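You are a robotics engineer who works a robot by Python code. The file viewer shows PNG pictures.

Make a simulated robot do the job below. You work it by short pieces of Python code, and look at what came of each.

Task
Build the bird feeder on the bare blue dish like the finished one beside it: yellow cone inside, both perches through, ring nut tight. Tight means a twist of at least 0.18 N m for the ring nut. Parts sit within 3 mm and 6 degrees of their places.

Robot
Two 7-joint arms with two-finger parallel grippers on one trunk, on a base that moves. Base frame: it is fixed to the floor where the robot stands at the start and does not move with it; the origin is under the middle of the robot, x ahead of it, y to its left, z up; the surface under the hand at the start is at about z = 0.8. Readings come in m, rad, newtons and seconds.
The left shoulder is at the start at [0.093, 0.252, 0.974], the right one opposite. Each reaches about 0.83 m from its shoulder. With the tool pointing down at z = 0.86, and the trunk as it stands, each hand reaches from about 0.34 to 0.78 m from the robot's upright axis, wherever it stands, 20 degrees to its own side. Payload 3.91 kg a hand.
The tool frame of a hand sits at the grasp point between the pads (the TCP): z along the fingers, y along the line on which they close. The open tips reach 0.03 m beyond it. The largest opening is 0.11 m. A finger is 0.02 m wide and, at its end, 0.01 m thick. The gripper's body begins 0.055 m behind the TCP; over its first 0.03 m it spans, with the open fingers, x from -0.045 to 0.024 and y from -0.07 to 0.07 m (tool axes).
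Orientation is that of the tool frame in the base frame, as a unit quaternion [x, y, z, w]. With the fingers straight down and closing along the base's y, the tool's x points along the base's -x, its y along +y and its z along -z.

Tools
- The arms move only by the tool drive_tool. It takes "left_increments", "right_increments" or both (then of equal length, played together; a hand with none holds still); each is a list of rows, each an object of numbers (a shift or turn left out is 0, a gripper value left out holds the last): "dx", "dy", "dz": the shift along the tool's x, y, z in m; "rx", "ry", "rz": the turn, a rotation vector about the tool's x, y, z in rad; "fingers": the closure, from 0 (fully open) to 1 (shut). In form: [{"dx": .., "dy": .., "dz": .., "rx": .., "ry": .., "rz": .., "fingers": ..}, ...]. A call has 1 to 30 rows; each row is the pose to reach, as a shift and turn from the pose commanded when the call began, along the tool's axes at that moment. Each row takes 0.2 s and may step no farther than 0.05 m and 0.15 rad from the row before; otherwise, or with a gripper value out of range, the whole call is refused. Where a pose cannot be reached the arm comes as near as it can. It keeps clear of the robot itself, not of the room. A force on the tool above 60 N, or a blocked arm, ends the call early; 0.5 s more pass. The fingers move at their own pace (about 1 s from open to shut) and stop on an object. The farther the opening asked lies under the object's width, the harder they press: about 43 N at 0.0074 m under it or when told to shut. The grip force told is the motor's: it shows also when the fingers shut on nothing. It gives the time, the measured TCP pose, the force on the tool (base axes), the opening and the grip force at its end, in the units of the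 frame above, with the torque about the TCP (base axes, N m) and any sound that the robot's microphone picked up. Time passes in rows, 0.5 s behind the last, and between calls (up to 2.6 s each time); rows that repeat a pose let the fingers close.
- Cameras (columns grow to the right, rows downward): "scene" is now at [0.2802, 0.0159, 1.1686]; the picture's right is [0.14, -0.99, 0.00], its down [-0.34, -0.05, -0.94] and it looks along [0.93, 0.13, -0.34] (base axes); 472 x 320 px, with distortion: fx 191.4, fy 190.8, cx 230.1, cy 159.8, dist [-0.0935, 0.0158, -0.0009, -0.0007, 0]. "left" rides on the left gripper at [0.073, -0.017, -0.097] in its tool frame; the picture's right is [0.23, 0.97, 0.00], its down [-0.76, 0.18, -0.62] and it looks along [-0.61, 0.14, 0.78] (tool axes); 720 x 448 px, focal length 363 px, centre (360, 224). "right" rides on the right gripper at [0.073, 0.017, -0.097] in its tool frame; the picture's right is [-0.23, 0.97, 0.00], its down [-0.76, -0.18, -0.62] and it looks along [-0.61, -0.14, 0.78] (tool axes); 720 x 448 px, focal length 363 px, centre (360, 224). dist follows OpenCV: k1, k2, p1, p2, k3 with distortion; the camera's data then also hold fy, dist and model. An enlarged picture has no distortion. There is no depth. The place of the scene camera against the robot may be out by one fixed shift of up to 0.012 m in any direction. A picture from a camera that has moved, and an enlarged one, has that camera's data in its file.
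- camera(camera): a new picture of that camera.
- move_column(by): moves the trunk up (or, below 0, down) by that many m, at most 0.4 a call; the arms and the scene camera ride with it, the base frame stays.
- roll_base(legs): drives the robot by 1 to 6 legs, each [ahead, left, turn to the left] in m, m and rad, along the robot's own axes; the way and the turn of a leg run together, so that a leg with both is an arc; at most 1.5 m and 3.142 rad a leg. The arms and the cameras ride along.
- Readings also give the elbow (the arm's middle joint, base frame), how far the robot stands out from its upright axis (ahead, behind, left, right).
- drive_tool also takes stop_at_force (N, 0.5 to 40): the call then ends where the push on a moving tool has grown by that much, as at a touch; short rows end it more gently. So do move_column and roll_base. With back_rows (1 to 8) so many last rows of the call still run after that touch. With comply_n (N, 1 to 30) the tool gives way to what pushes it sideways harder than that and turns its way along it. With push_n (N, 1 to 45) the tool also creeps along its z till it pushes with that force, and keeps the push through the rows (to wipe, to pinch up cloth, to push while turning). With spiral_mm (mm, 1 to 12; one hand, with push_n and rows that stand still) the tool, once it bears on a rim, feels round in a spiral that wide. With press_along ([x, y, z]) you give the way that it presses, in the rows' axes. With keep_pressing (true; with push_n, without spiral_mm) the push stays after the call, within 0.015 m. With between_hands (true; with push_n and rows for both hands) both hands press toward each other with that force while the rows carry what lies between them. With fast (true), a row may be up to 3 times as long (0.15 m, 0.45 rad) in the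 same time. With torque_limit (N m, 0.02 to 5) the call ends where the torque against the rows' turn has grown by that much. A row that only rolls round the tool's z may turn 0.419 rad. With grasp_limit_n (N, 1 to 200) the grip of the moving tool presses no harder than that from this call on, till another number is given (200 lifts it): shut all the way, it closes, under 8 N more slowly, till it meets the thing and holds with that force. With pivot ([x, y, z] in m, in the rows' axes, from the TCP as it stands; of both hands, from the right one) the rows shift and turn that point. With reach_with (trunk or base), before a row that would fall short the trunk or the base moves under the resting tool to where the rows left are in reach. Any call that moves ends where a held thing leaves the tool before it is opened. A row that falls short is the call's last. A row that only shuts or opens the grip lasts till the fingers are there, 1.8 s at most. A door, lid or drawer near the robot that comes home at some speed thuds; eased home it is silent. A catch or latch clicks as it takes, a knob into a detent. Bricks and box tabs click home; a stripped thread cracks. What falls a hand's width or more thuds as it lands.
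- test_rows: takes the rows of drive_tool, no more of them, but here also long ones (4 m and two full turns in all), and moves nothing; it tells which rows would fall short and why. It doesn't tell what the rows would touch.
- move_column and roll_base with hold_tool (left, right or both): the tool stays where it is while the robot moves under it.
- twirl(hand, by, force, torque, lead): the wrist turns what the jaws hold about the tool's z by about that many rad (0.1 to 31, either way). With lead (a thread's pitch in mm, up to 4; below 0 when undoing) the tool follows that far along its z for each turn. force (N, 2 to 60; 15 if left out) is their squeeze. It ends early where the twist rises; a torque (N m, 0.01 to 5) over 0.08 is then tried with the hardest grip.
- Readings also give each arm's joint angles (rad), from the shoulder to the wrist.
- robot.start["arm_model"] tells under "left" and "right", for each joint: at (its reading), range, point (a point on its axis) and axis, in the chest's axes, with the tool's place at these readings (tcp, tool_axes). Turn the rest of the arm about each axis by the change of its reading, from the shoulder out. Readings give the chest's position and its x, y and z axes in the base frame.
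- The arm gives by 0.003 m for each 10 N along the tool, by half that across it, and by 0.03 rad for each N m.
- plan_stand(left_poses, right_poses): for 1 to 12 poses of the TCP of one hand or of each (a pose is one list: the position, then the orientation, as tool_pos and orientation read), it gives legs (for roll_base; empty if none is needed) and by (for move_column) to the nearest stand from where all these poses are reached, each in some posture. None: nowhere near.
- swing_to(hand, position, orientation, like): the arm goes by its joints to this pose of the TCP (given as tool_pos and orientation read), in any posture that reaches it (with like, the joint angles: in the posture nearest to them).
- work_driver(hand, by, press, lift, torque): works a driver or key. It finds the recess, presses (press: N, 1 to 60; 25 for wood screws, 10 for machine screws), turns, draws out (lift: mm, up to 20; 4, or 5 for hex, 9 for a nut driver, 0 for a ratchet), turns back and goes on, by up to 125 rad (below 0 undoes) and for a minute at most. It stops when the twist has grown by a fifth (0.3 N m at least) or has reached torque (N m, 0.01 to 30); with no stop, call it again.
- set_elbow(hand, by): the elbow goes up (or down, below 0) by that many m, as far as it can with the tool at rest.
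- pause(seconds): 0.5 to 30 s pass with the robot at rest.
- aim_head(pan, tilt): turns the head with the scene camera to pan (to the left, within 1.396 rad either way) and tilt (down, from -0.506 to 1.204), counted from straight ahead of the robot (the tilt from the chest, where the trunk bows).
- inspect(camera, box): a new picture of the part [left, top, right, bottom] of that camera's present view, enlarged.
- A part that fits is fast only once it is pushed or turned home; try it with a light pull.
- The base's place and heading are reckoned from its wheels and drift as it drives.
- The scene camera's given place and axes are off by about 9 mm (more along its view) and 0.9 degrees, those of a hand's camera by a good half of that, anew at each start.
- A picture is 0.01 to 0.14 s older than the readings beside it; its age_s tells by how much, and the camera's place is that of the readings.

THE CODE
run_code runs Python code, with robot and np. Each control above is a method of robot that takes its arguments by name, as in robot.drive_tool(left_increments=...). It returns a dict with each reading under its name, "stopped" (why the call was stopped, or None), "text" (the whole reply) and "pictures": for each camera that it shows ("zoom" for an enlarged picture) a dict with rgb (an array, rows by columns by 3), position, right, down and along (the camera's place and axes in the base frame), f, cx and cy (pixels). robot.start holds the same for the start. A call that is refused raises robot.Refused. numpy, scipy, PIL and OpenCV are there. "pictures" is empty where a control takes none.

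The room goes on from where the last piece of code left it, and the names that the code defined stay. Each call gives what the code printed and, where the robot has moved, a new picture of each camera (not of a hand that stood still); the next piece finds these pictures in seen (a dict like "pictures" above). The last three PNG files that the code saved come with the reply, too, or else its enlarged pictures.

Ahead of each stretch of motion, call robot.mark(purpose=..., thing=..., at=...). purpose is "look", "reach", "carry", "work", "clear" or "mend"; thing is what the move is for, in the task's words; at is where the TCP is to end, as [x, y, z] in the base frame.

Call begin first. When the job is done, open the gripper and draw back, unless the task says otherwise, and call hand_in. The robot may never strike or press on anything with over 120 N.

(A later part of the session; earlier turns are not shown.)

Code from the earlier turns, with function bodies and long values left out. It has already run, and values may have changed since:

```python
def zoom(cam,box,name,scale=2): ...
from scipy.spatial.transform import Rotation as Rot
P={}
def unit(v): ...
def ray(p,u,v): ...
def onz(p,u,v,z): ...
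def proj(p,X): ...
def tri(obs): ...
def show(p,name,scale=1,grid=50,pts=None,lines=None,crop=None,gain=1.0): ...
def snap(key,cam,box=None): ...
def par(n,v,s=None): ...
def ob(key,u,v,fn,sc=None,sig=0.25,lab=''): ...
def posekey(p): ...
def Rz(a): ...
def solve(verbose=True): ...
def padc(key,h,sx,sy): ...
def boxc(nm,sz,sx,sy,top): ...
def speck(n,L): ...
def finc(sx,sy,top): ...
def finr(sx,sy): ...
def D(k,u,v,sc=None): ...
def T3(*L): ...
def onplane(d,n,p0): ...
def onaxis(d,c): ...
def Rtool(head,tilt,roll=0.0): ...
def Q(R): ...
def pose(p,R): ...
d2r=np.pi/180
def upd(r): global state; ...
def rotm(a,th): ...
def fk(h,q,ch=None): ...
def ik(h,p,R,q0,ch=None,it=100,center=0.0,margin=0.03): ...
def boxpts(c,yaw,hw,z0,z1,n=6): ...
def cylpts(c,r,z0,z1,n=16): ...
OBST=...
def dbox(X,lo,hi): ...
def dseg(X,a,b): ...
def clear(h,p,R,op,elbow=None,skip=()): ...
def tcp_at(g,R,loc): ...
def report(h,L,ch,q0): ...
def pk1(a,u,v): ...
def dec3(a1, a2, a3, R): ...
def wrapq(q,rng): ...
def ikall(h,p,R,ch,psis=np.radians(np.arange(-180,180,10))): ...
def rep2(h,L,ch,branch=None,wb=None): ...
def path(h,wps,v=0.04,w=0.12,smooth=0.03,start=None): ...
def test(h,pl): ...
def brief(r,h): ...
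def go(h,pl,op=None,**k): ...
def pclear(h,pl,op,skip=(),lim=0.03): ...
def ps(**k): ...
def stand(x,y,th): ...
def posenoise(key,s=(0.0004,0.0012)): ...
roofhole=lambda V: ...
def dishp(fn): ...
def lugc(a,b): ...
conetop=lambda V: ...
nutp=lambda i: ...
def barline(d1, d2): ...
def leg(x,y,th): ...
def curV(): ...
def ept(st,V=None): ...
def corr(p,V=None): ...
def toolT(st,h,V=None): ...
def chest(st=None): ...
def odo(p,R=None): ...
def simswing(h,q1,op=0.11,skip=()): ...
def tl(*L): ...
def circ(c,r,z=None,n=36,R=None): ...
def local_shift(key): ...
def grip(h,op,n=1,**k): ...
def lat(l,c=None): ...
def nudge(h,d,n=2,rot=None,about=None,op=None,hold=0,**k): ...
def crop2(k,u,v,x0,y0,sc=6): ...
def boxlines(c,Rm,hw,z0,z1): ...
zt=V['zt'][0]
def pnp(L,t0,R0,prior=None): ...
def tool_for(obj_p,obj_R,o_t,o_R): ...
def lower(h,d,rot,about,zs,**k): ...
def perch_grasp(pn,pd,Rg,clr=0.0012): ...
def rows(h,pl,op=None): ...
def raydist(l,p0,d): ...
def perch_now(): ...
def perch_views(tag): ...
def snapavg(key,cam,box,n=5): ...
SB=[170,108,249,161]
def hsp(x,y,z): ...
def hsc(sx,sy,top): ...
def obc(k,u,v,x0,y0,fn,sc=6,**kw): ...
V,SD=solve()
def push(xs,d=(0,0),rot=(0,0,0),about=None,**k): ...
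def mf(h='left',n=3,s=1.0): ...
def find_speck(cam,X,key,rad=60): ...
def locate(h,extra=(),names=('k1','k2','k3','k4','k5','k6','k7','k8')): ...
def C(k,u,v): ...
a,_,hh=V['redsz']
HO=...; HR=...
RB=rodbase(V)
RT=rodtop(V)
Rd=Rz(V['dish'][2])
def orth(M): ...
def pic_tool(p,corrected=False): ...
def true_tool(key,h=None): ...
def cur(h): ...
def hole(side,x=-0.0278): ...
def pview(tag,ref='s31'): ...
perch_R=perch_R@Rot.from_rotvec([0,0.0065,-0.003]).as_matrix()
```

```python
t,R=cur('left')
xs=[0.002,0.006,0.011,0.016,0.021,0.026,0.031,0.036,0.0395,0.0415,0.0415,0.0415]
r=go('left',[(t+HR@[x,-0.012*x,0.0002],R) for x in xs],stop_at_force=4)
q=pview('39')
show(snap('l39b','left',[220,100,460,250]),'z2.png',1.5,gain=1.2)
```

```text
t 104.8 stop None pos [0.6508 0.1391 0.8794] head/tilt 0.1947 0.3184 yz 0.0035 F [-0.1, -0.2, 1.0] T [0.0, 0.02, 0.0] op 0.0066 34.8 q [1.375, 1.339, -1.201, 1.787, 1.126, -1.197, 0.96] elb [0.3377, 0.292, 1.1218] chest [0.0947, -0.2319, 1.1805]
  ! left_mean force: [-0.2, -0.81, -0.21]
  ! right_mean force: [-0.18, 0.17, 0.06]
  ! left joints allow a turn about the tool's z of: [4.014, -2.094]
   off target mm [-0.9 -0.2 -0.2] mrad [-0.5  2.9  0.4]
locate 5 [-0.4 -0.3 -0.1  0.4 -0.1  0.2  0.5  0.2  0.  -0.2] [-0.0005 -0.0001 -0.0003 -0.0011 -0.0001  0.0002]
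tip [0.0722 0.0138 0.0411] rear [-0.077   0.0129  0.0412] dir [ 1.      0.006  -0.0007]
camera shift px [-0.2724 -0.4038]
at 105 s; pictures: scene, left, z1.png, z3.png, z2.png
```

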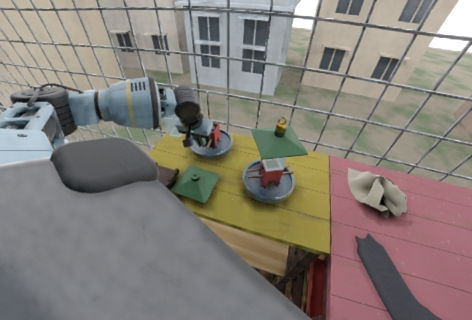

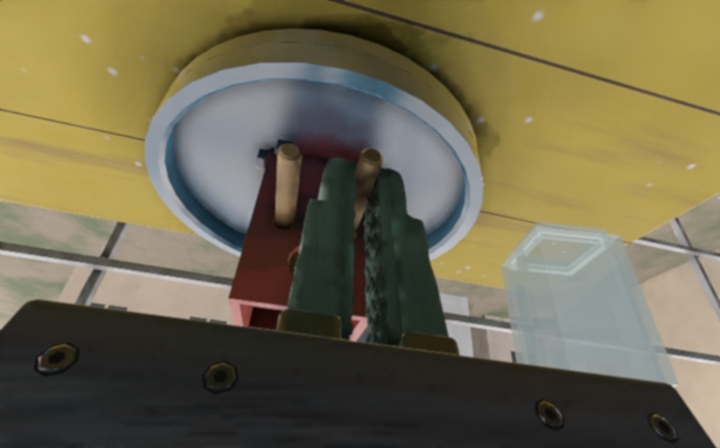

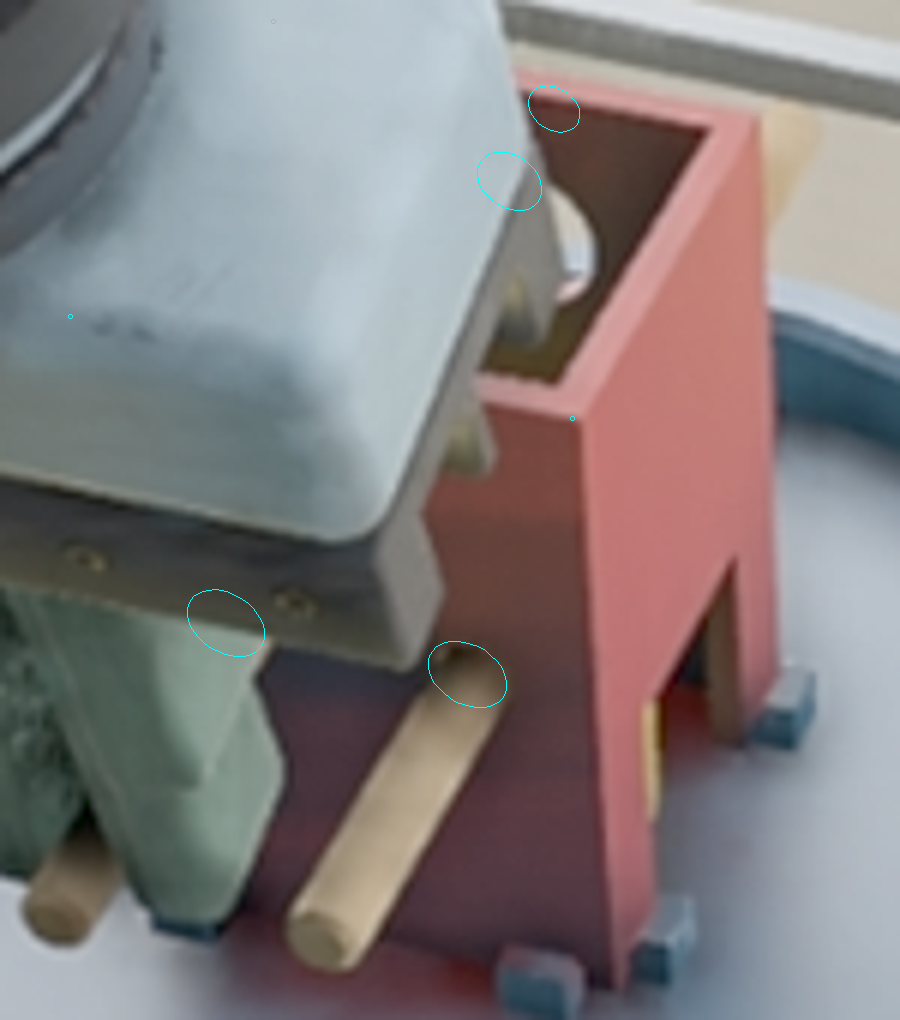

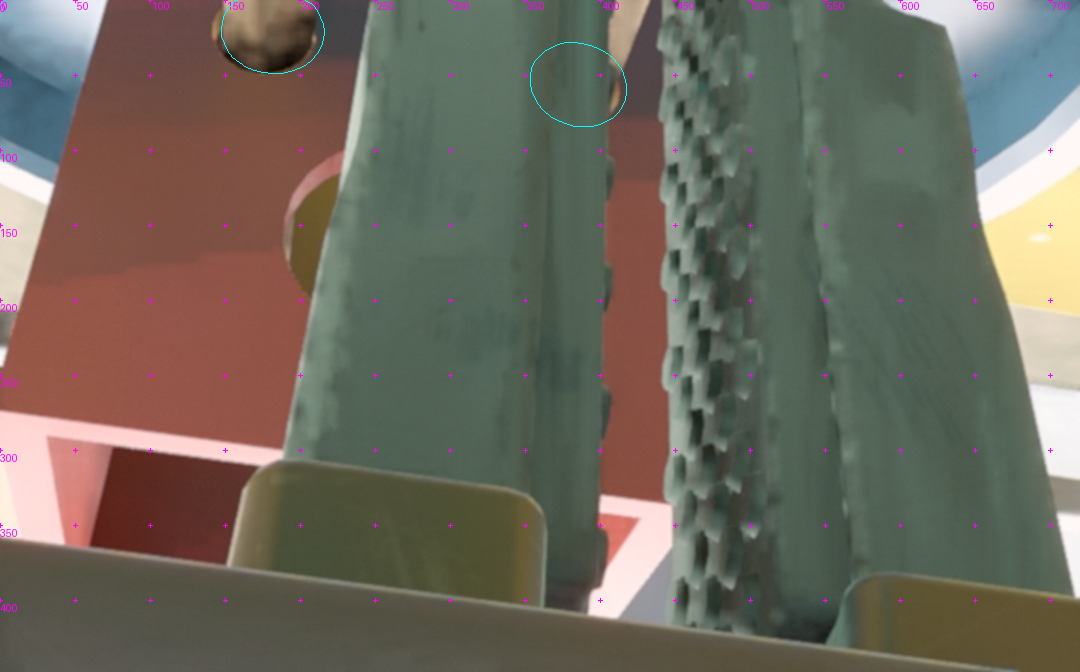

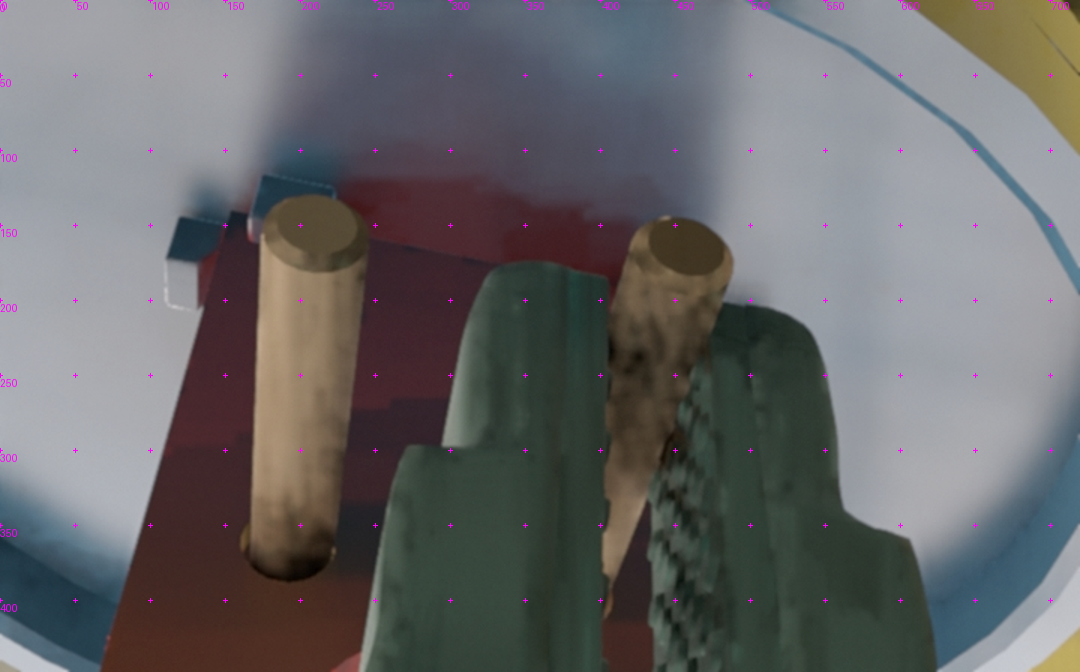

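```python
locate('scene',extra=[(lugc(a_,b_)(V),C('s39',u,v)) for a_,b_,u,v in [('0','-o',795,749),('0','-i',757,743),('-1','-o',672,982)]])
for L in [(('l39b',317,228),C('s39',320,945)),(('l39b',687,246),C('s39',55,920))]:
    X,e=T3(*L); print('dish frame',Rd.T@(X-RB),e)
finO=np.array([V['fin'][0],V['fin'][1],V['zt'][0]+V['floor'][0]]);finR=Rz(V['fin'][2])
for L in [[('s0_fin',279,432),('r0_fin',733,154),('l3_c',766,98)],[('s0_fin',187,352),('r0_fin',850,239),('l3_c',904,261)],[('r3_a',50,558),('s4_b',802,442)],[('r3_a',134,638),('s4_b',766,368)]]:
    X,e=T3(*L); print('fin',finR.T@(X-finO),e)
```

```text
locate 7 [-0.3  0.2 -0.8 -0.4 -0.4  0.6  0.4  0.   0.2 -0.2  0.5 -0.   0.4 -0.2] [-0.0004 -0.0005  0.0038  0.0002 -0.0003 -0.0006]
dish frame [-0.071  -0.0141  0.041 ] [0.3, 0.3]
dish frame [-0.0753  0.0137  0.0399] [0.14, 0.14]
fin [-0.0743 -0.0137  0.0409] [0.04, 0.11, 0.07]
fin [-0.0745  0.0141  0.041 ] [0.33, 0.19, 0.22]
fin [ 0.0746 -0.0149  0.0424] [0.11, 0.11]
fin [0.074  0.012  0.0436] [0.22, 0.22]
at 105 s; pictures: 491_zoom.png, 493_zoom.png, 495_zoom.png
```

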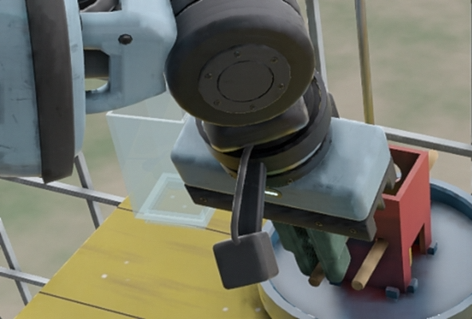

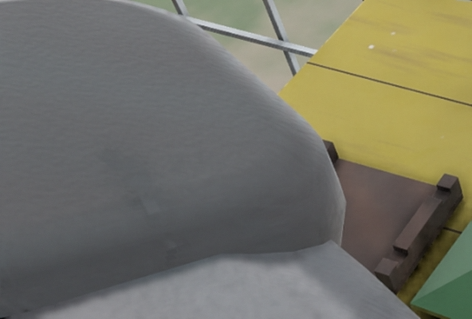

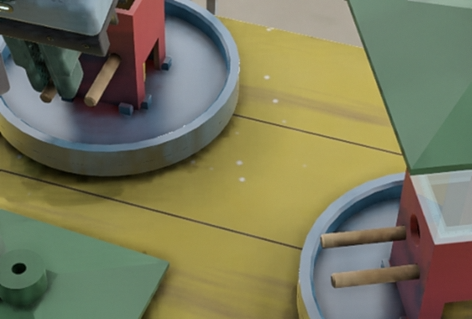

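```python
r=push([0.0007,0.0014,0.0014],(0.0003,0.0))
print(HR.T@(perch_now()[0]-HO))
r=grip('left',0.017)
t,R=cur('left')
tg=t+HR@[0.001,-0.0278,0.0]
robot.mark(purpose='mend',thing='first perch',at=odo(tg-HR[:,0]*0.003))
pl=path('left',[(t+[0,0,0.019],R),(tg+[0,0,0.019],R),(tg,R)],v=0.007,smooth=0.002)
for p,_ in pl: print((HR.T@(p-t)*1000).round(0),end=' ')
r=go('left',pl+pl[-1:])
def ends(tag):
    locate('left'); show(snap('l'+tag,'left',[260,100,500,250]),'z2.png',1.5,gain=1.2)
    p=snapavg('s'+tag,'scene',SB,4); show(p,'z1.png',6,crop=(170,80,320,250),grid=10,gain=1.5)
    print('hand line',HR.T@(perch_now()[0]-HO))
ends('40')
```

```text
t 105.5 stop None pos [0.6517 0.1398 0.8799] head/tilt 0.1941 0.3176 yz 0.0031 F [-0.2, -0.3, 0.5] T [0.02, 0.01, 0.03] op 0.0066 34.6 q [1.375, 1.337, -1.201, 1.78, 1.127, -1.197, 0.955] elb [0.3425, 0.2943, 1.1237] chest [0.0947, -0.232, 1.1805]
  ! left joints allow a turn about the tool's z of: [4.014, -2.094]
   off target mm [-0.4  0.6  0.3] mrad [-1.1  1.7 -0.4]
[-0.076   0.0138  0.0415]
t 106.1 stop None pos [0.6518 0.1397 0.8799] head/tilt 0.1941 0.3177 yz 0.0029 F [-0.2, 0.5, -0.2] T [-0.04, 0.02, -0.02] op 0.0167 0.0 q [1.375, 1.337, -1.201, 1.78, 1.127, -1.196, 0.955] elb [0.3425, 0.2943, 1.1237] chest [0.0947, -0.2319, 1.1805]
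  ! left_mean force: [-0.06, 0.28, -0.29]
  ! right_mean force: [0.19, 0.2, -0.1]
  ! left joints allow a turn about the tool's z of: [4.014, -2.094]
[ 0. -0.  3.] [ 0. -0.  9.] [ 0. -0. 16.] [ 0. -4. 19.] [  0. -11.  19.] [  1. -17.  19.] [  1. -24.  19.] [  1. -28.  16.] [  1. -28.   9.] [  1. -28.   3.] [  1. -28.  -0.] t 108.8 stop None pos [0.6581 0.1145 0.8786] head/tilt 0.1956 0.3201 yz 0.0031 F [1.0, 0.4, 0.8] T [0.03, 0.03, 0.01] op 0.0167 0.0 q [1.381, 1.271, -1.182, 1.78, 1.094, -1.248, 1.0] elb [0.3527, 0.2849, 1.1096] chest [0.0947, -0.2319, 1.1805]
  ! left joints allow a turn about the tool's z of: [4.014, -2.094]
   off target mm [ 0.   1.8 -1.3] mrad [ 0.7 -2.4  1.5]
locate 6 [ 0.6 -0.9 -0.1 -0.3 -1.   0.6 -1.   0.3 -0.3  0.4  0.3  0.8] [-0.0006  0.0006 -0.0006 -0.002  -0.0024  0.0003]
hand line [-0.0742 -0.0131  0.0412]
at 109 s; pictures: scene, left, z2.png, z1.png
```

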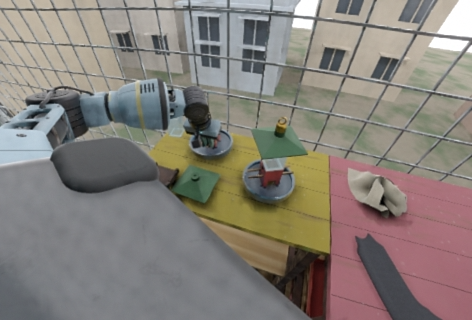

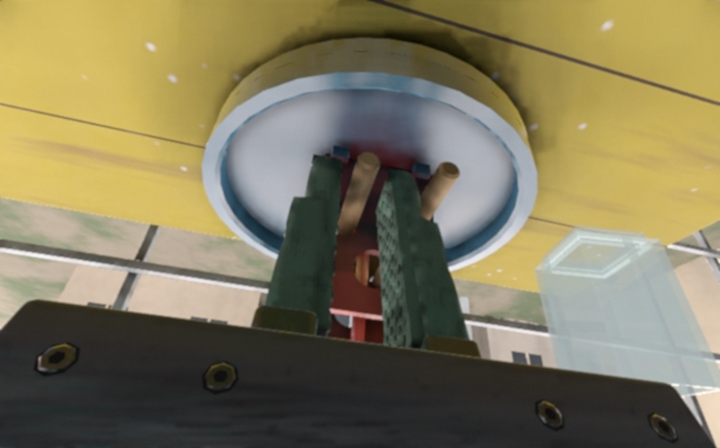

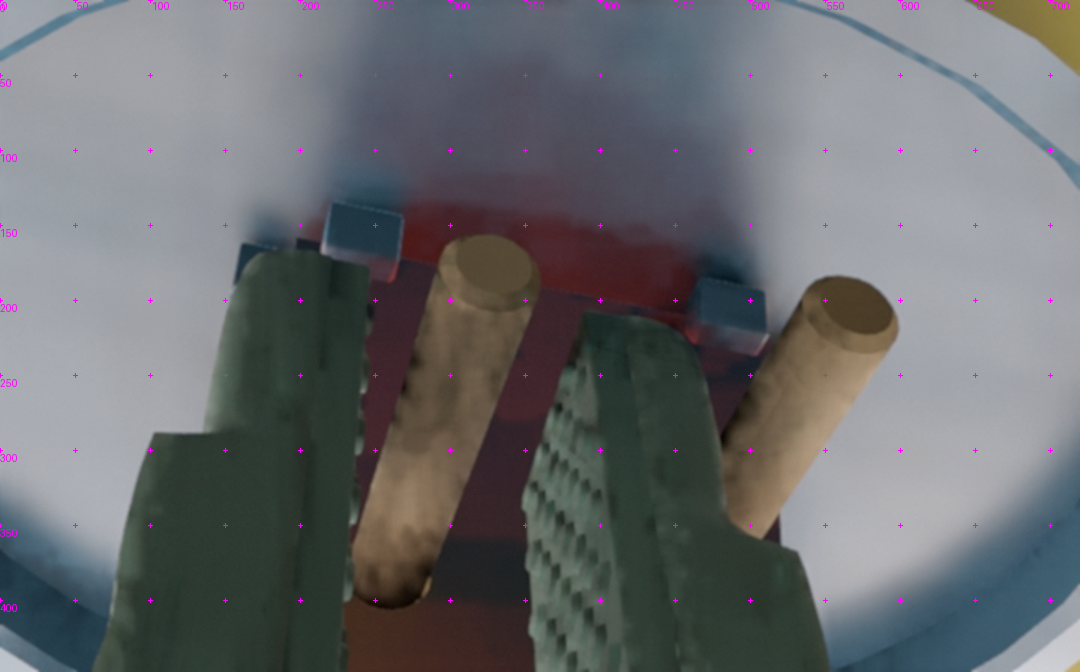

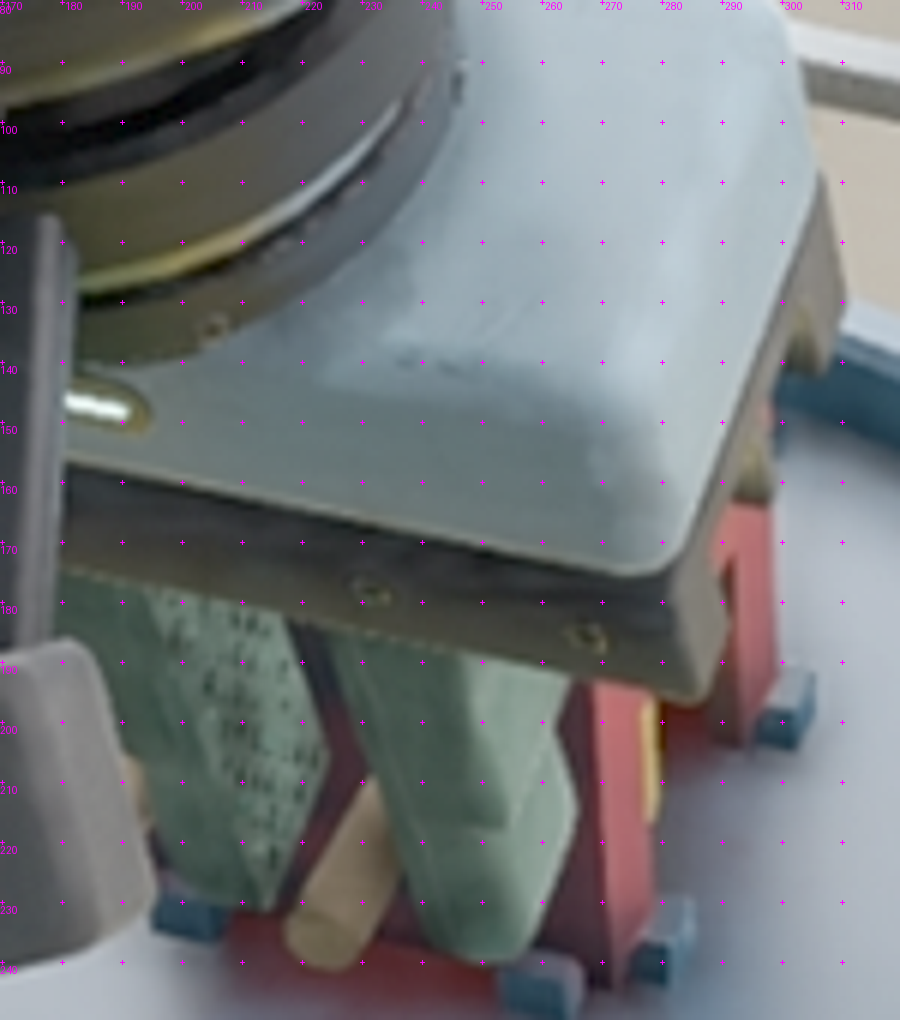

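```python
locate('left',extra=[(lugc(a_,b_)(V),('l40',u,v)) for a_,b_,u,v in [('-o','-1',331,201),('-o','-0',403,214),('-o','0',697,278),('-o','1',764,291),('-1','-o',242,243)]])
e1=Rd.T@(onz(*D('l40',494,266),RB[2]+0.0411)-RB); e2=Rd.T@(onz(*D('l40',855,305),RB[2]+0.0411)-RB); print(e1,e2,'housing corner',Rd.T@(onz(*D('l40',297,238),RB[2])-RB))
dy=e1[1]-(Rd.T@(perch_now()[0]-RB))[1]; print(dy)
t,R=cur('left'); t1=t+HR@[0,dy,0]
r=go('left',[(t1,R)]*6,op=[0.017,0.0],grasp_limit_n=12)
show(snap('l41','left',[260,100,500,250]),'z1.png',1.5,gain=1.2)
dx=-0.0742-e1[0]
r=push([dx/3,2*dx/3,dx,dx])
ends('42')
```

```text
locate 10 [ 1.   0.3 -0.8  0.8  1.  -0.1 -0.4  0.1 -0.2 -0.5 -0.4 -0.1 -0.2  0.2 -0.1 -0.   0.5  0.1 -0.6 -0.4] [-0.0012  0.001  -0.0008 -0.0012 -0.0017  0.0001]
[-0.0711 -0.0135  0.0411] [-0.0749  0.0144  0.0411] housing corner [-0.027  -0.0277  0.    ]
-0.00033624919945116245
t 110.7 stop None pos [0.6602 0.1125 0.8797] head/tilt 0.1943 0.3180 yz 0.0052 F [0.3, 0.0, -0.1] T [-0.02, -0.04, -0.02] op 0.0069 8.2 q [1.381, 1.267, -1.182, 1.777, 1.094, -1.25, 0.998] elb [0.3576, 0.2797, 1.1078] chest [0.0947, -0.2319, 1.1805]
  ! left_mean force: [0.0, -0.08, -0.13]
  ! right_mean force: [0.17, -0.14, -0.28]
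  ! left joints allow a turn about the tool's z of: [4.014, -2.094]
   off target mm [ 1.5 -0.4 -0.3] mrad [1.9 4.1 0.1]
t 111.6 stop None pos [0.6555 0.1111 0.8792] head/tilt 0.1953 0.3191 yz 0.0061 F [-0.3, 0.3, -0.4] T [-0.05, 0.01, 0.0] op 0.0069 8.7 q [1.377, 1.274, -1.182, 1.796, 1.091, -1.251, 1.012] elb [0.3536, 0.2834, 1.1136] chest [0.0947, -0.2319, 1.1805]
  ! left joints allow a turn about the tool's z of: [4.014, -1.92]
   off target mm [-1.7 -0.9 -0.5] mrad [ 1.1 -0.9  1. ]
locate 6 [ 0.5  0.2 -0.5 -0.4 -0.2  0.1 -0.2 -0.   0.4 -0.1 -0.2  0.3] [-0.0003  0.0005 -0.0002 -0.0001 -0.0005 -0.0008]
hand line [-0.0775 -0.0154  0.0413]
at 112 s; pictures: scene, left, z2.png, z1.png
```

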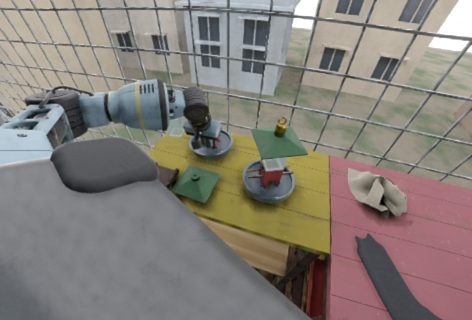

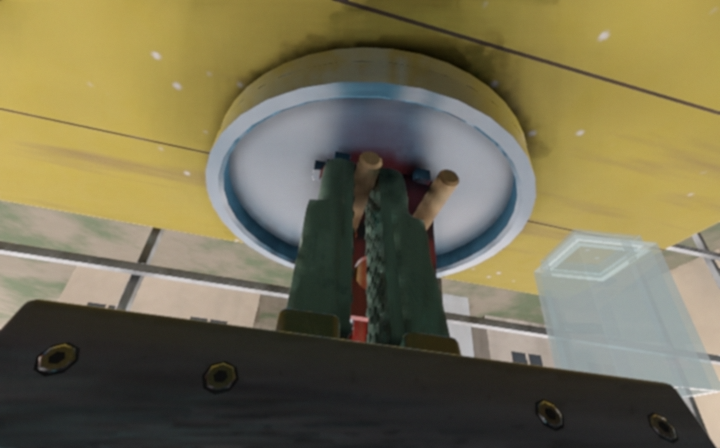

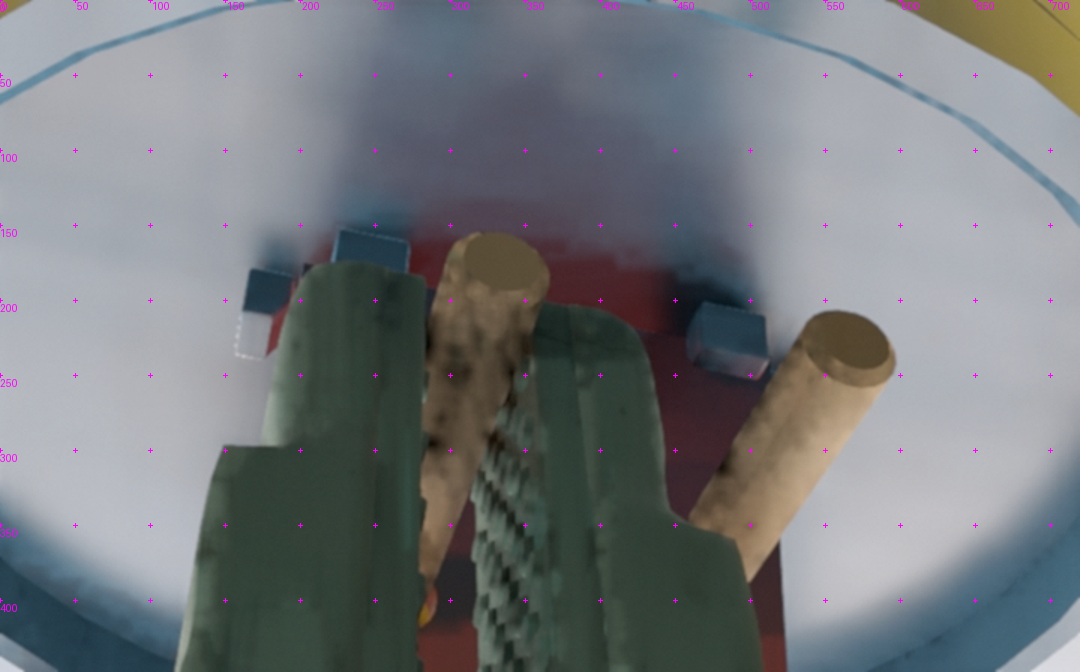

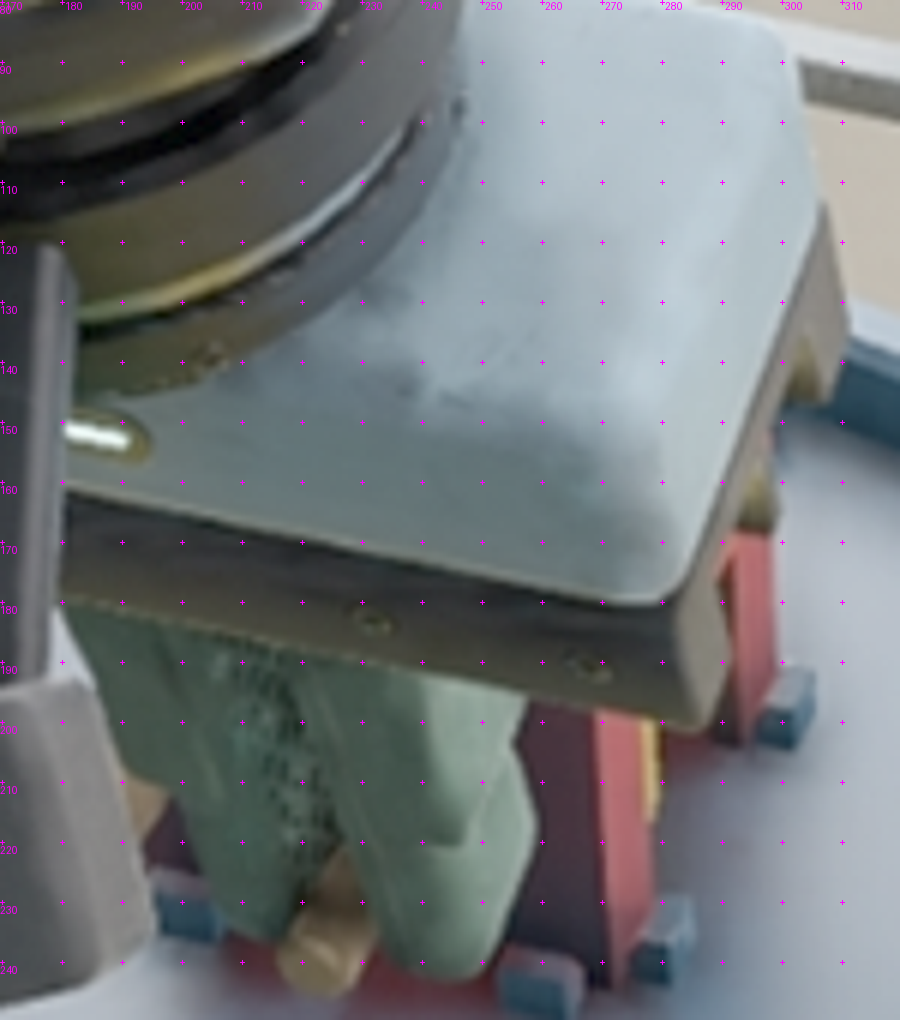

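```python
locate('left',extra=[(lugc(a_,b_)(V),('l42',u,v)) for a_,b_,u,v in [('-o','-1',338,229),('-o','-0',409,241),('-o','0',701,303),('-o','1',767,315),('-1','-o',249,268)]])
e1=Rd.T@(onz(*D('l42',502,263),RB[2]+0.0411)-RB); e2=Rd.T@(onz(*D('l42',849,340),RB[2]+0.0411)-RB); print(e1,e2)
assert abs(e1[0]+0.0743)<0.0013 and abs(e2[0]+0.0743)<0.0013
OBST['perch']=np.array([RB+Rd@[x,s*0.014+dy,0.042+dz] for x in np.linspace(-0.075,0.075,21) for s in(-1,1) for dy,dz in[(0.004,0),(-0.004,0),(0,0.004)]])
Rt=Rtool(V['tube'][2]-0.005,35*d2r); fw=Rz(V['tube'][2])[:,0]
gt=np.array([V['tube'][0],V['tube'][1],zt+0.047])-0.003*fw; pt=tcp_at(gt,Rt,[0,0,0.03])
t,R=cur('left')
pl=path('left',[(t-0.045*R[:,2],R),(np.array([0.635,0.2,0.945]),Rtool(0.26,27*d2r)),(pt-0.1*Rt[:,2],Rt),(pt-0.065*Rt[:,2],Rt)],v=0.028,smooth=0.012); test('left',pl); pclear('left',pl[:3],0.017); pclear('left',pl[2:],0.078)
robot.mark(purpose='clear',thing='first perch',at=odo(t-0.045*R[:,2]))
r=grip('left',0.017)
robot.mark(purpose='reach',thing='clear tube',at=odo(pt))
r=go('left',pl,op=[0.017]*3+[0.078])
show(corr(snap('l43','left',[160,0,560,250])),'z2.png',1.5,lines=boxlines([*V['tube'][:2],zt],Rz(V['tube'][2]),0.0278,0.007,0.0972))
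show(P['l43'],'z3.png',1.5)
p=snapavg('s43','scene',SB,4); show(p,'z1.png',6,crop=(170,80,320,250),grid=10,gain=1.5)
```

```text
locate 10 [ 1.5 -0.1 -0.2  0.7  0.4 -0.1 -1.   0.3  0.8 -0.  -0.4 -0.5 -0.2  0.1 -0.2 -0.   0.4 -0.  -1.  -0.1] [-0.0002  0.0004 -0.0001 -0.0004 -0.0008 -0.0011]
[-0.0753 -0.0147  0.0411] [-0.0746  0.0138  0.0411]
11 rows: every row is in reach
{'red': ('fing-', 0.022, 0), 'perch': ('fing+', 0.004, 0)}
{'tube': ('fing-', 0.014, 8), 'red': ('fing-', 0.028, 1)}
t 112.2 stop None pos [0.6553 0.1112 0.8792] head/tilt 0.1955 0.3190 yz 0.0063 F [0.6, -0.9, 0.8] T [0.01, 0.02, 0.0] op 0.0173 0.1 q [1.377, 1.274, -1.182, 1.796, 1.091, -1.251, 1.012] elb [0.3536, 0.2834, 1.1136] chest [0.0947, -0.2319, 1.1805]
  ! left_mean force: [-0.38, -0.14, 0.32]
  ! right_mean force: [0.01, -0.11, -0.53]
  ! left joints allow a turn about the tool's z of: [4.014, -1.92]
t 114.8 stop None pos [0.6571 0.2927 0.9251] head/tilt 0.3164 0.6084 yz -0.0026 F [-0.4, 0.3, -0.1] T [-0.05, -0.02, 0.01] op 0.078 0.0 q [1.267, 1.634, -1.169, 1.726, 1.063, -0.826, 0.935] elb [0.2673, 0.3278, 1.1738] chest [0.0947, -0.2319, 1.1805]
  ! left joints allow a turn about the tool's z of: [3.84, -2.094]
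   off target mm [ 0.7  1.3 -0.4] mrad [-3.3  1.5 -5.1]
at 115 s; pictures: scene, left, z2.png, z3.png, z1.png
```

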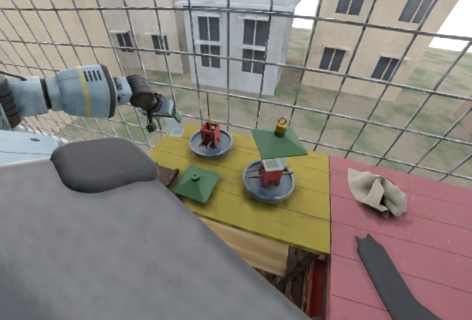

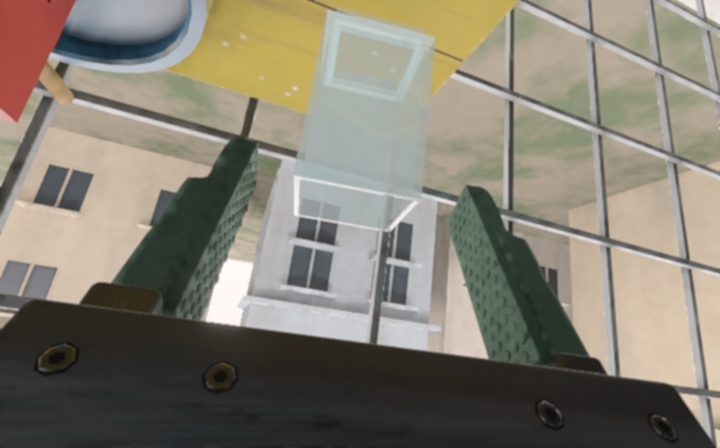

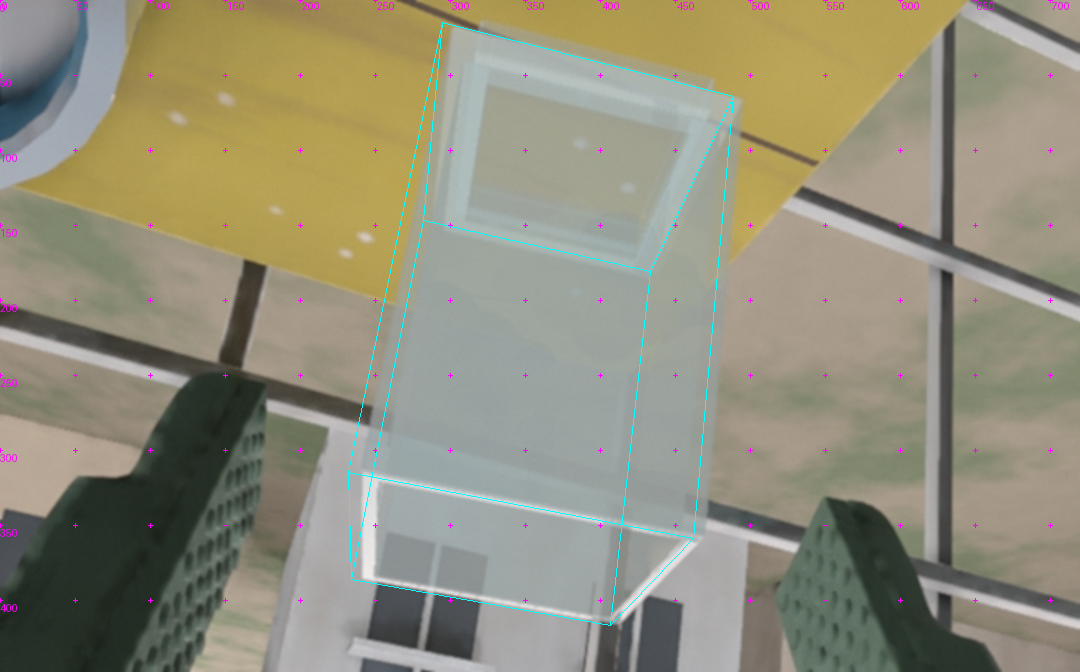

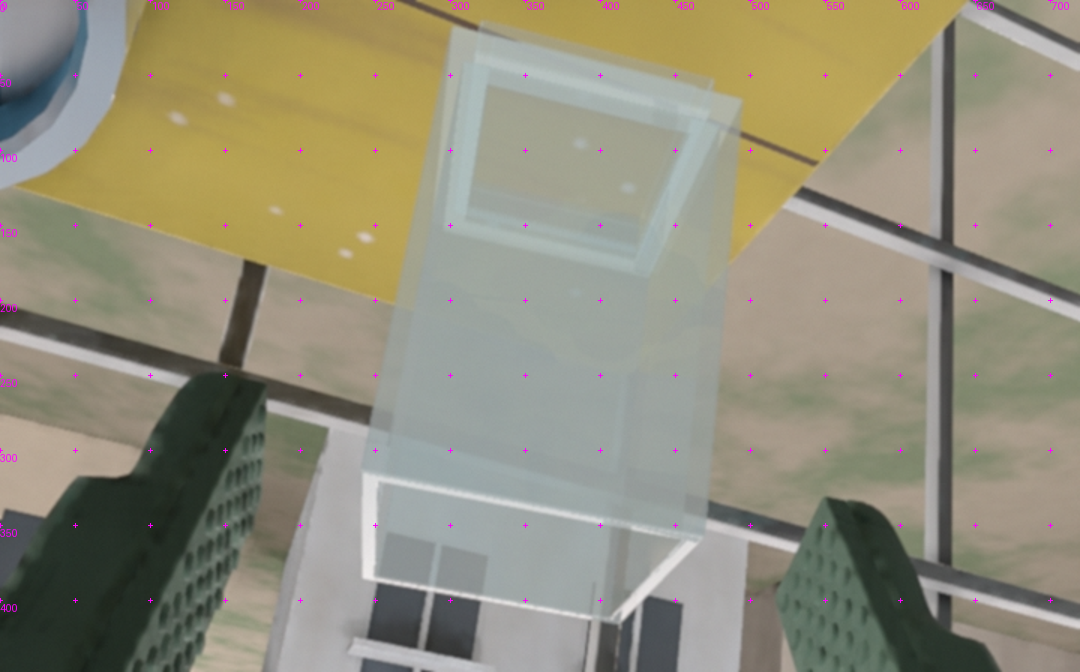

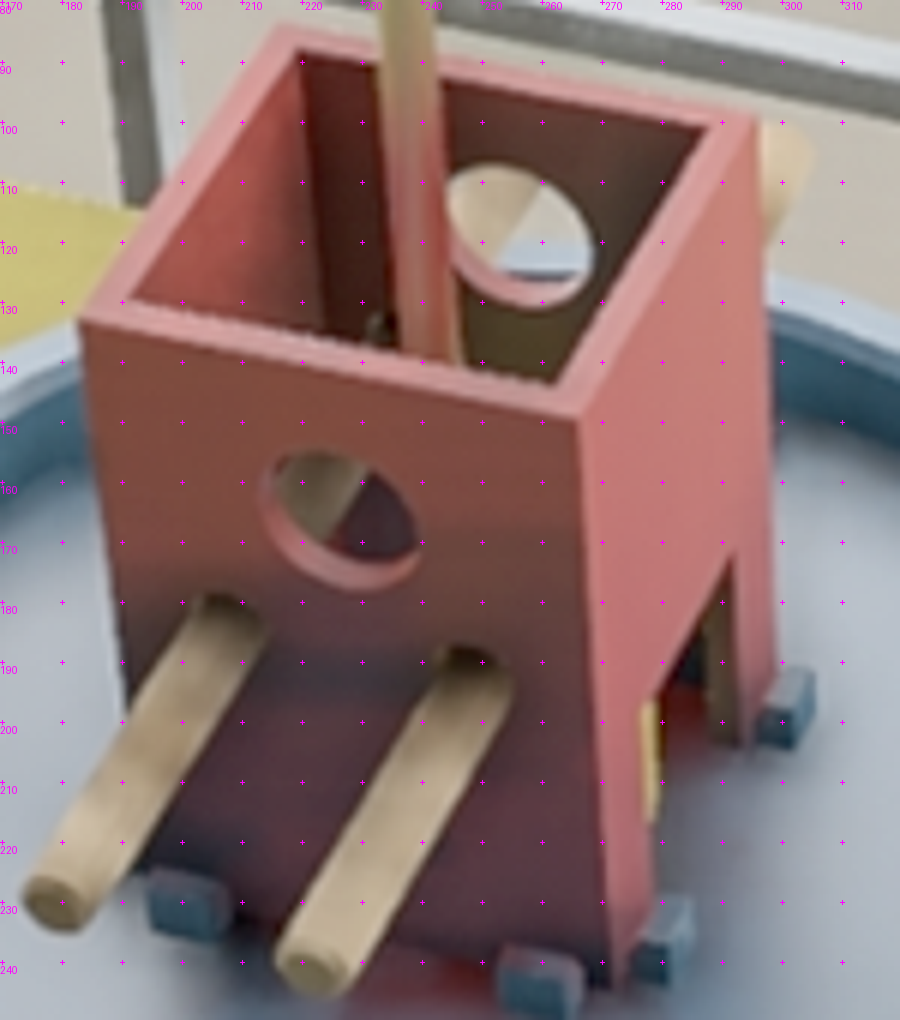

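```python
locate('scene',extra=[(lugc(a_,b_)(V),C('s43',u,v)) for a_,b_,u,v in [('0','-o',794,749),('0','-i',756,743),('-1','-o',672,982)]])
HO,HR=pnp([([sx*a,sy*a,top*hh],C('s43',u,v)) for (sx,sy,top),u,v in [((-1,1,1),77,318),((-1,-1,1),579,420),((1,-1,1),758,114),((1,1,1),278,22),((-1,-1,0),613,989)]],HO,HR,prior=[.005,.005,1e-5,1e-5,1e-5,.05])
print('housing vs dish',Rd.T@(HO-RB),Rot.from_matrix(Rd.T@HR).as_rotvec())
print('perch rears',[Rd.T@(onz(*D(*C('s43',u,v)),RB[2]+0.0411)-RB) for u,v in[(308,972),(55,908)]])
ta,th_=0.0278,0.0972
to,Ro=pnp([([-ta,-ta,th_],('l43',361,471)),([-ta,ta,th_],('l43',706,538)),([ta,-ta,th_],('l43',362,578)),([ta,ta,th_],('l43',619,624)),([-ta,-ta,0.0078],('l43',451,27)),([-ta,ta,0.0078],('l43',742,99))],np.array([*V['tube'][:2],zt]),Rz(V['tube'][2]),prior=[.005,.005,.002,.005,.005,.02])
print(to,Rot.from_matrix(Ro).as_rotvec(),'spigot',[Ro.T@(onplane(D('l43',u,v),Ro[:,2],to)-to) for u,v in[(481,20),(715,78)]])
yaw=np.arctan2(Ro[1,0],Ro[0,0]); Rt=Rtool(yaw-0.006,35*d2r); pt=tcp_at(to+[0,0,0.047]-0.003*fw,Rt,[0,-0.0002,0.03])
r=go('left',path('left',[(pt,Rt)],v=0.018))
r=grip('left',0,grasp_limit_n=18)
show(snap('l44b','left',[290,20,470,132]),'z1.png',1.5)
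show(snap('l44c','left',[240,215,460,352]),'z2.png',1.5)
```

```text
locate 7 [-0.2  0.2 -0.7 -0.4 -0.6  0.6  0.6 -0.1  0.  -0.2  0.3  0.   0.4 -0.2] [-0.0002 -0.0006  0.0038  0.0002 -0.0003 -0.0006]
pnp res [-0.05 -0.02  0.   -0.03  0.02 -0.01 -0.01 -0.01  0.03  0.06]
housing vs dish [ 0.0002 -0.0003 -0.    ] [ 0.     -0.      0.0018]
perch rears [array([-0.0756, -0.0146,  0.0411]), array([-0.0745,  0.0138,  0.0411])]
pnp res [ 0.16  0.24 -0.36 -0.37 -0.14  0.28  0.15  0.06  0.19 -0.27  0.02  0.12]
[0.7103 0.3113 0.8001] [-0.0022  0.0006  0.3275] spigot [array([-0.0234, -0.023 , -0.    ]), array([-0.0237,  0.0233, -0.    ])]
t 116.2 stop None pos [0.6911 0.3034 0.8711] head/tilt 0.3234 0.6147 yz -0.0019 F [-0.3, -0.2, -0.3] T [-0.02, 0.04, -0.02] op 0.078 0.0 q [1.22, 1.478, -1.187, 1.506, 1.023, -0.733, 0.901] elb [0.3045, 0.3148, 1.1368] chest [0.0948, -0.232, 1.1805]
  ! left joints allow a turn about the tool's z of: [3.84, -2.094]
   off target mm [ 0.  -1.7 -0.5] mrad [-0.5 -4.2  1.9]
t 117.7 stop None pos [0.6908 0.3036 0.8709] head/tilt 0.3233 0.6148 yz -0.0014 F [-1.0, 0.5, -0.2] T [0.04, -0.05, 0.01] op 0.0559 17.9 q [1.218, 1.48, -1.189, 1.508, 1.021, -0.731, 0.901] elb [0.302, 0.3173, 1.1414] chest [0.0947, -0.2319, 1.1805]
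  ! left_mean force: [-0.11, 0.01, 0.1]
  ! right_mean force: [0.05, 0.05, -0.13]
  ! left joints allow a turn about the tool's z of: [3.84, -2.094]
at 118 s; pictures: scene, left, z1.png, z2.png
```

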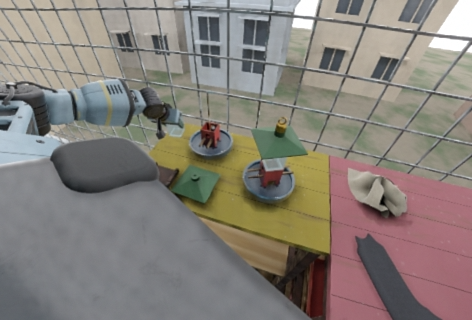

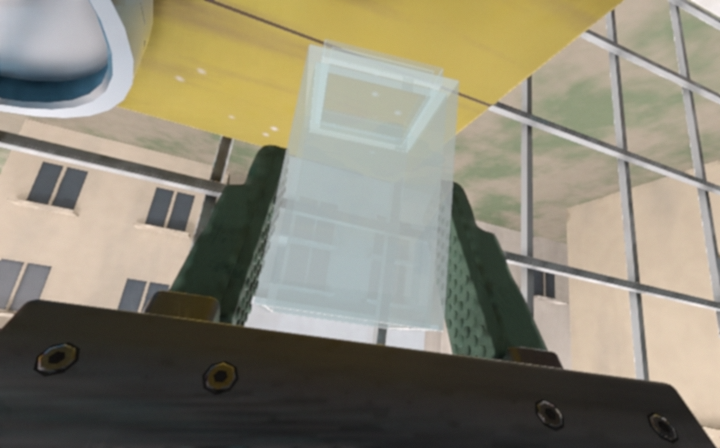

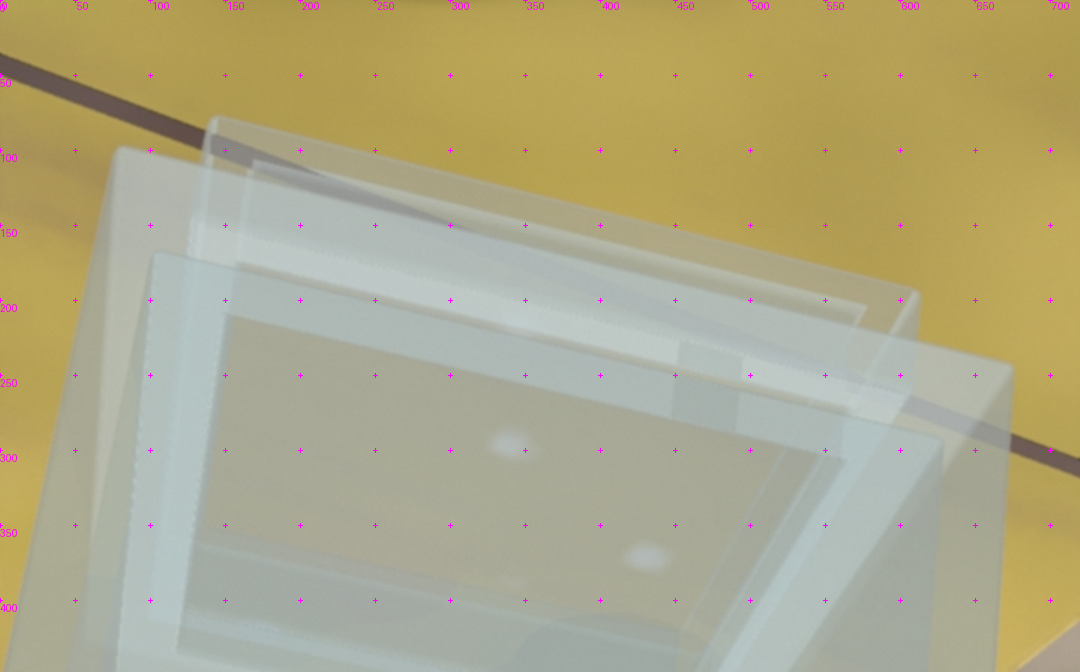

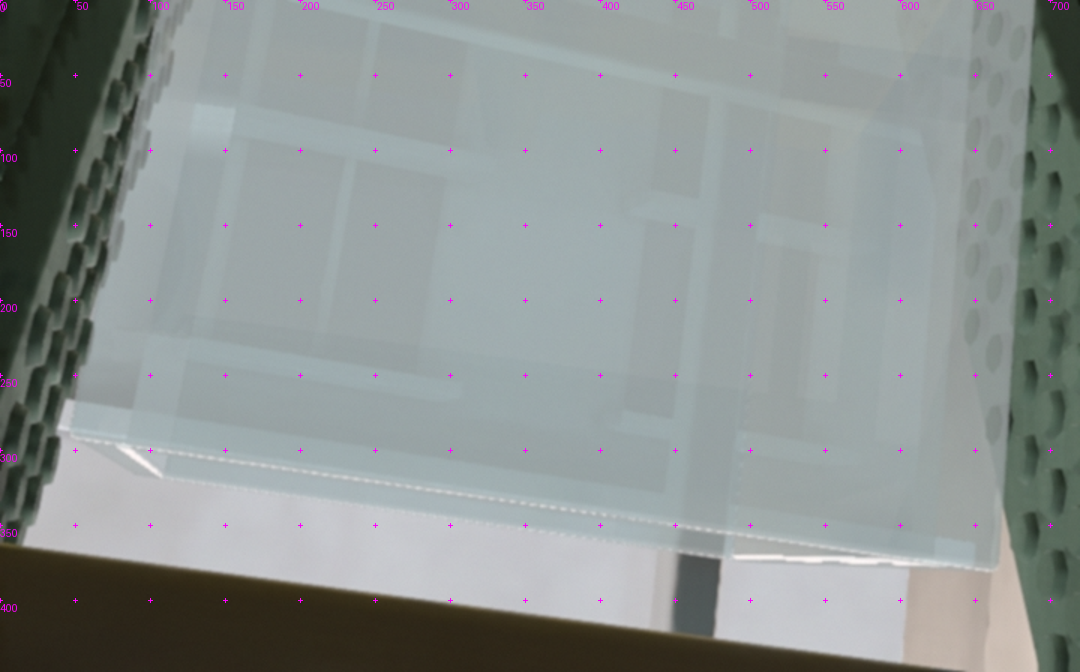

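```python
sp=0.0232
to,Ro=pnp([([-ta,-ta,th_],('l44c',55,433)),([-ta,ta,th_],('l44c',998,571)),([ta,-ta,th_],('l44c',130,470)),([-ta,-ta,0.0075],('l44b',117,145)),([-ta,ta,0.0075],('l44b',1014,366)),([-sp,-sp,0],('l44b',210,114)),([-sp,sp,0],('l44b',921,291))],to,Ro,prior=[.005,.005,.002,.005,.005,.02])
t,R=cur('left'); tube_t=R.T@(to-t); tube_R=R.T@Ro; print(to,Rot.from_matrix(Ro).as_rotvec(),tube_t,tube_R)
HT=HO+[0,0,hh]
wps=[tool_for(to+[0,0,0.10],Ro,tube_t,tube_R),tool_for([0.712,0.25,1.05],Rz(0.27),tube_t,tube_R),tool_for(RT+[0,0,0.035],HR,tube_t,tube_R),tool_for(RT-[0,0,0.05],HR,tube_t,tube_R),tool_for(HT+[0,0,0.006],HR,tube_t,tube_R)]
pl=path('left',wps,v=0.026,smooth=0.013); pl+=pl[-1:]; test('left',pl); pclear('left',pl,0.056,skip=('tube',))
for p,Rr_ in pl: print(((p+Rr_@tube_t-RT)*1000).round(0),end=' ')
robot.mark(purpose='carry',thing='clear tube',at=odo(tool_for(HT-[0,0,0.0075],HR,tube_t,tube_R)[0]))
r=go('left',pl)
show(snap('l45','left',[290,10,480,128]),'z1.png',1.5)
show(snapavg('s45','scene',SB,3),'z2.png',6,crop=(170,50,320,190),grid=10)
```

```text
pnp res [ 0.85 -0.22 -0.87  0.18 -0.15  0.74 -0.17 -0.66  0.16 -0.85 -0.21  0.53  0.33  0.47]
[0.7103 0.3102 0.8012] [ 0.0056 -0.0003  0.3328] [0.0234 0.0002 0.0689] [[-0.8176  0.0038 -0.5758]
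 [ 0.0095  0.9999 -0.0068]
 [ 0.5757 -0.011  -0.8176]]
24 rows: every row is in reach
{'rod': ('body', 0.012, 22)}
[  -7.  172. -224.] [  -7.  172. -202.] [  -7.  172. -176.] [  -7.  172. -151.] [  -7.  168. -127.] [  -6.  159. -104.] [ -6. 150. -80.] [ -6. 141. -57.] [ -6. 131. -34.] [ -5. 122. -10.] [ -5. 109.   9.] [-4. 87. 18.] [-3. 63. 23.] [-2. 38. 28.] [-1. 14. 31.] [-0.  1. 21.] [-0.  0. -2.] [  0.  -0. -27.] [  0.  -0. -52.] [  0.  -0. -78.] [   0.   -0. -103.] [   0.   -0. -125.] [   0.   -0. -137.] [   0.   -0. -137.] t 122.8 stop None pos [0.6978 0.1367 0.9699] head/tilt 0.1835 0.6111 yz -0.0027 F [0.5, 0.0, -0.4] T [0.0, 0.02, -0.01] op 0.0559 17.4 q [1.417, 1.354, -1.066, 1.855, 0.944, -1.197, 1.009] elb [0.3357, 0.2989, 1.1348] chest [0.0948, -0.2319, 1.1805]
  ! left joints allow a turn about the tool's z of: [4.014, -1.92]
   off target mm [0.7 2.7 0.1] mrad [ 3.6  3.2 -1.1]
at 123 s; pictures: scene, left, z1.png, z2.png
```

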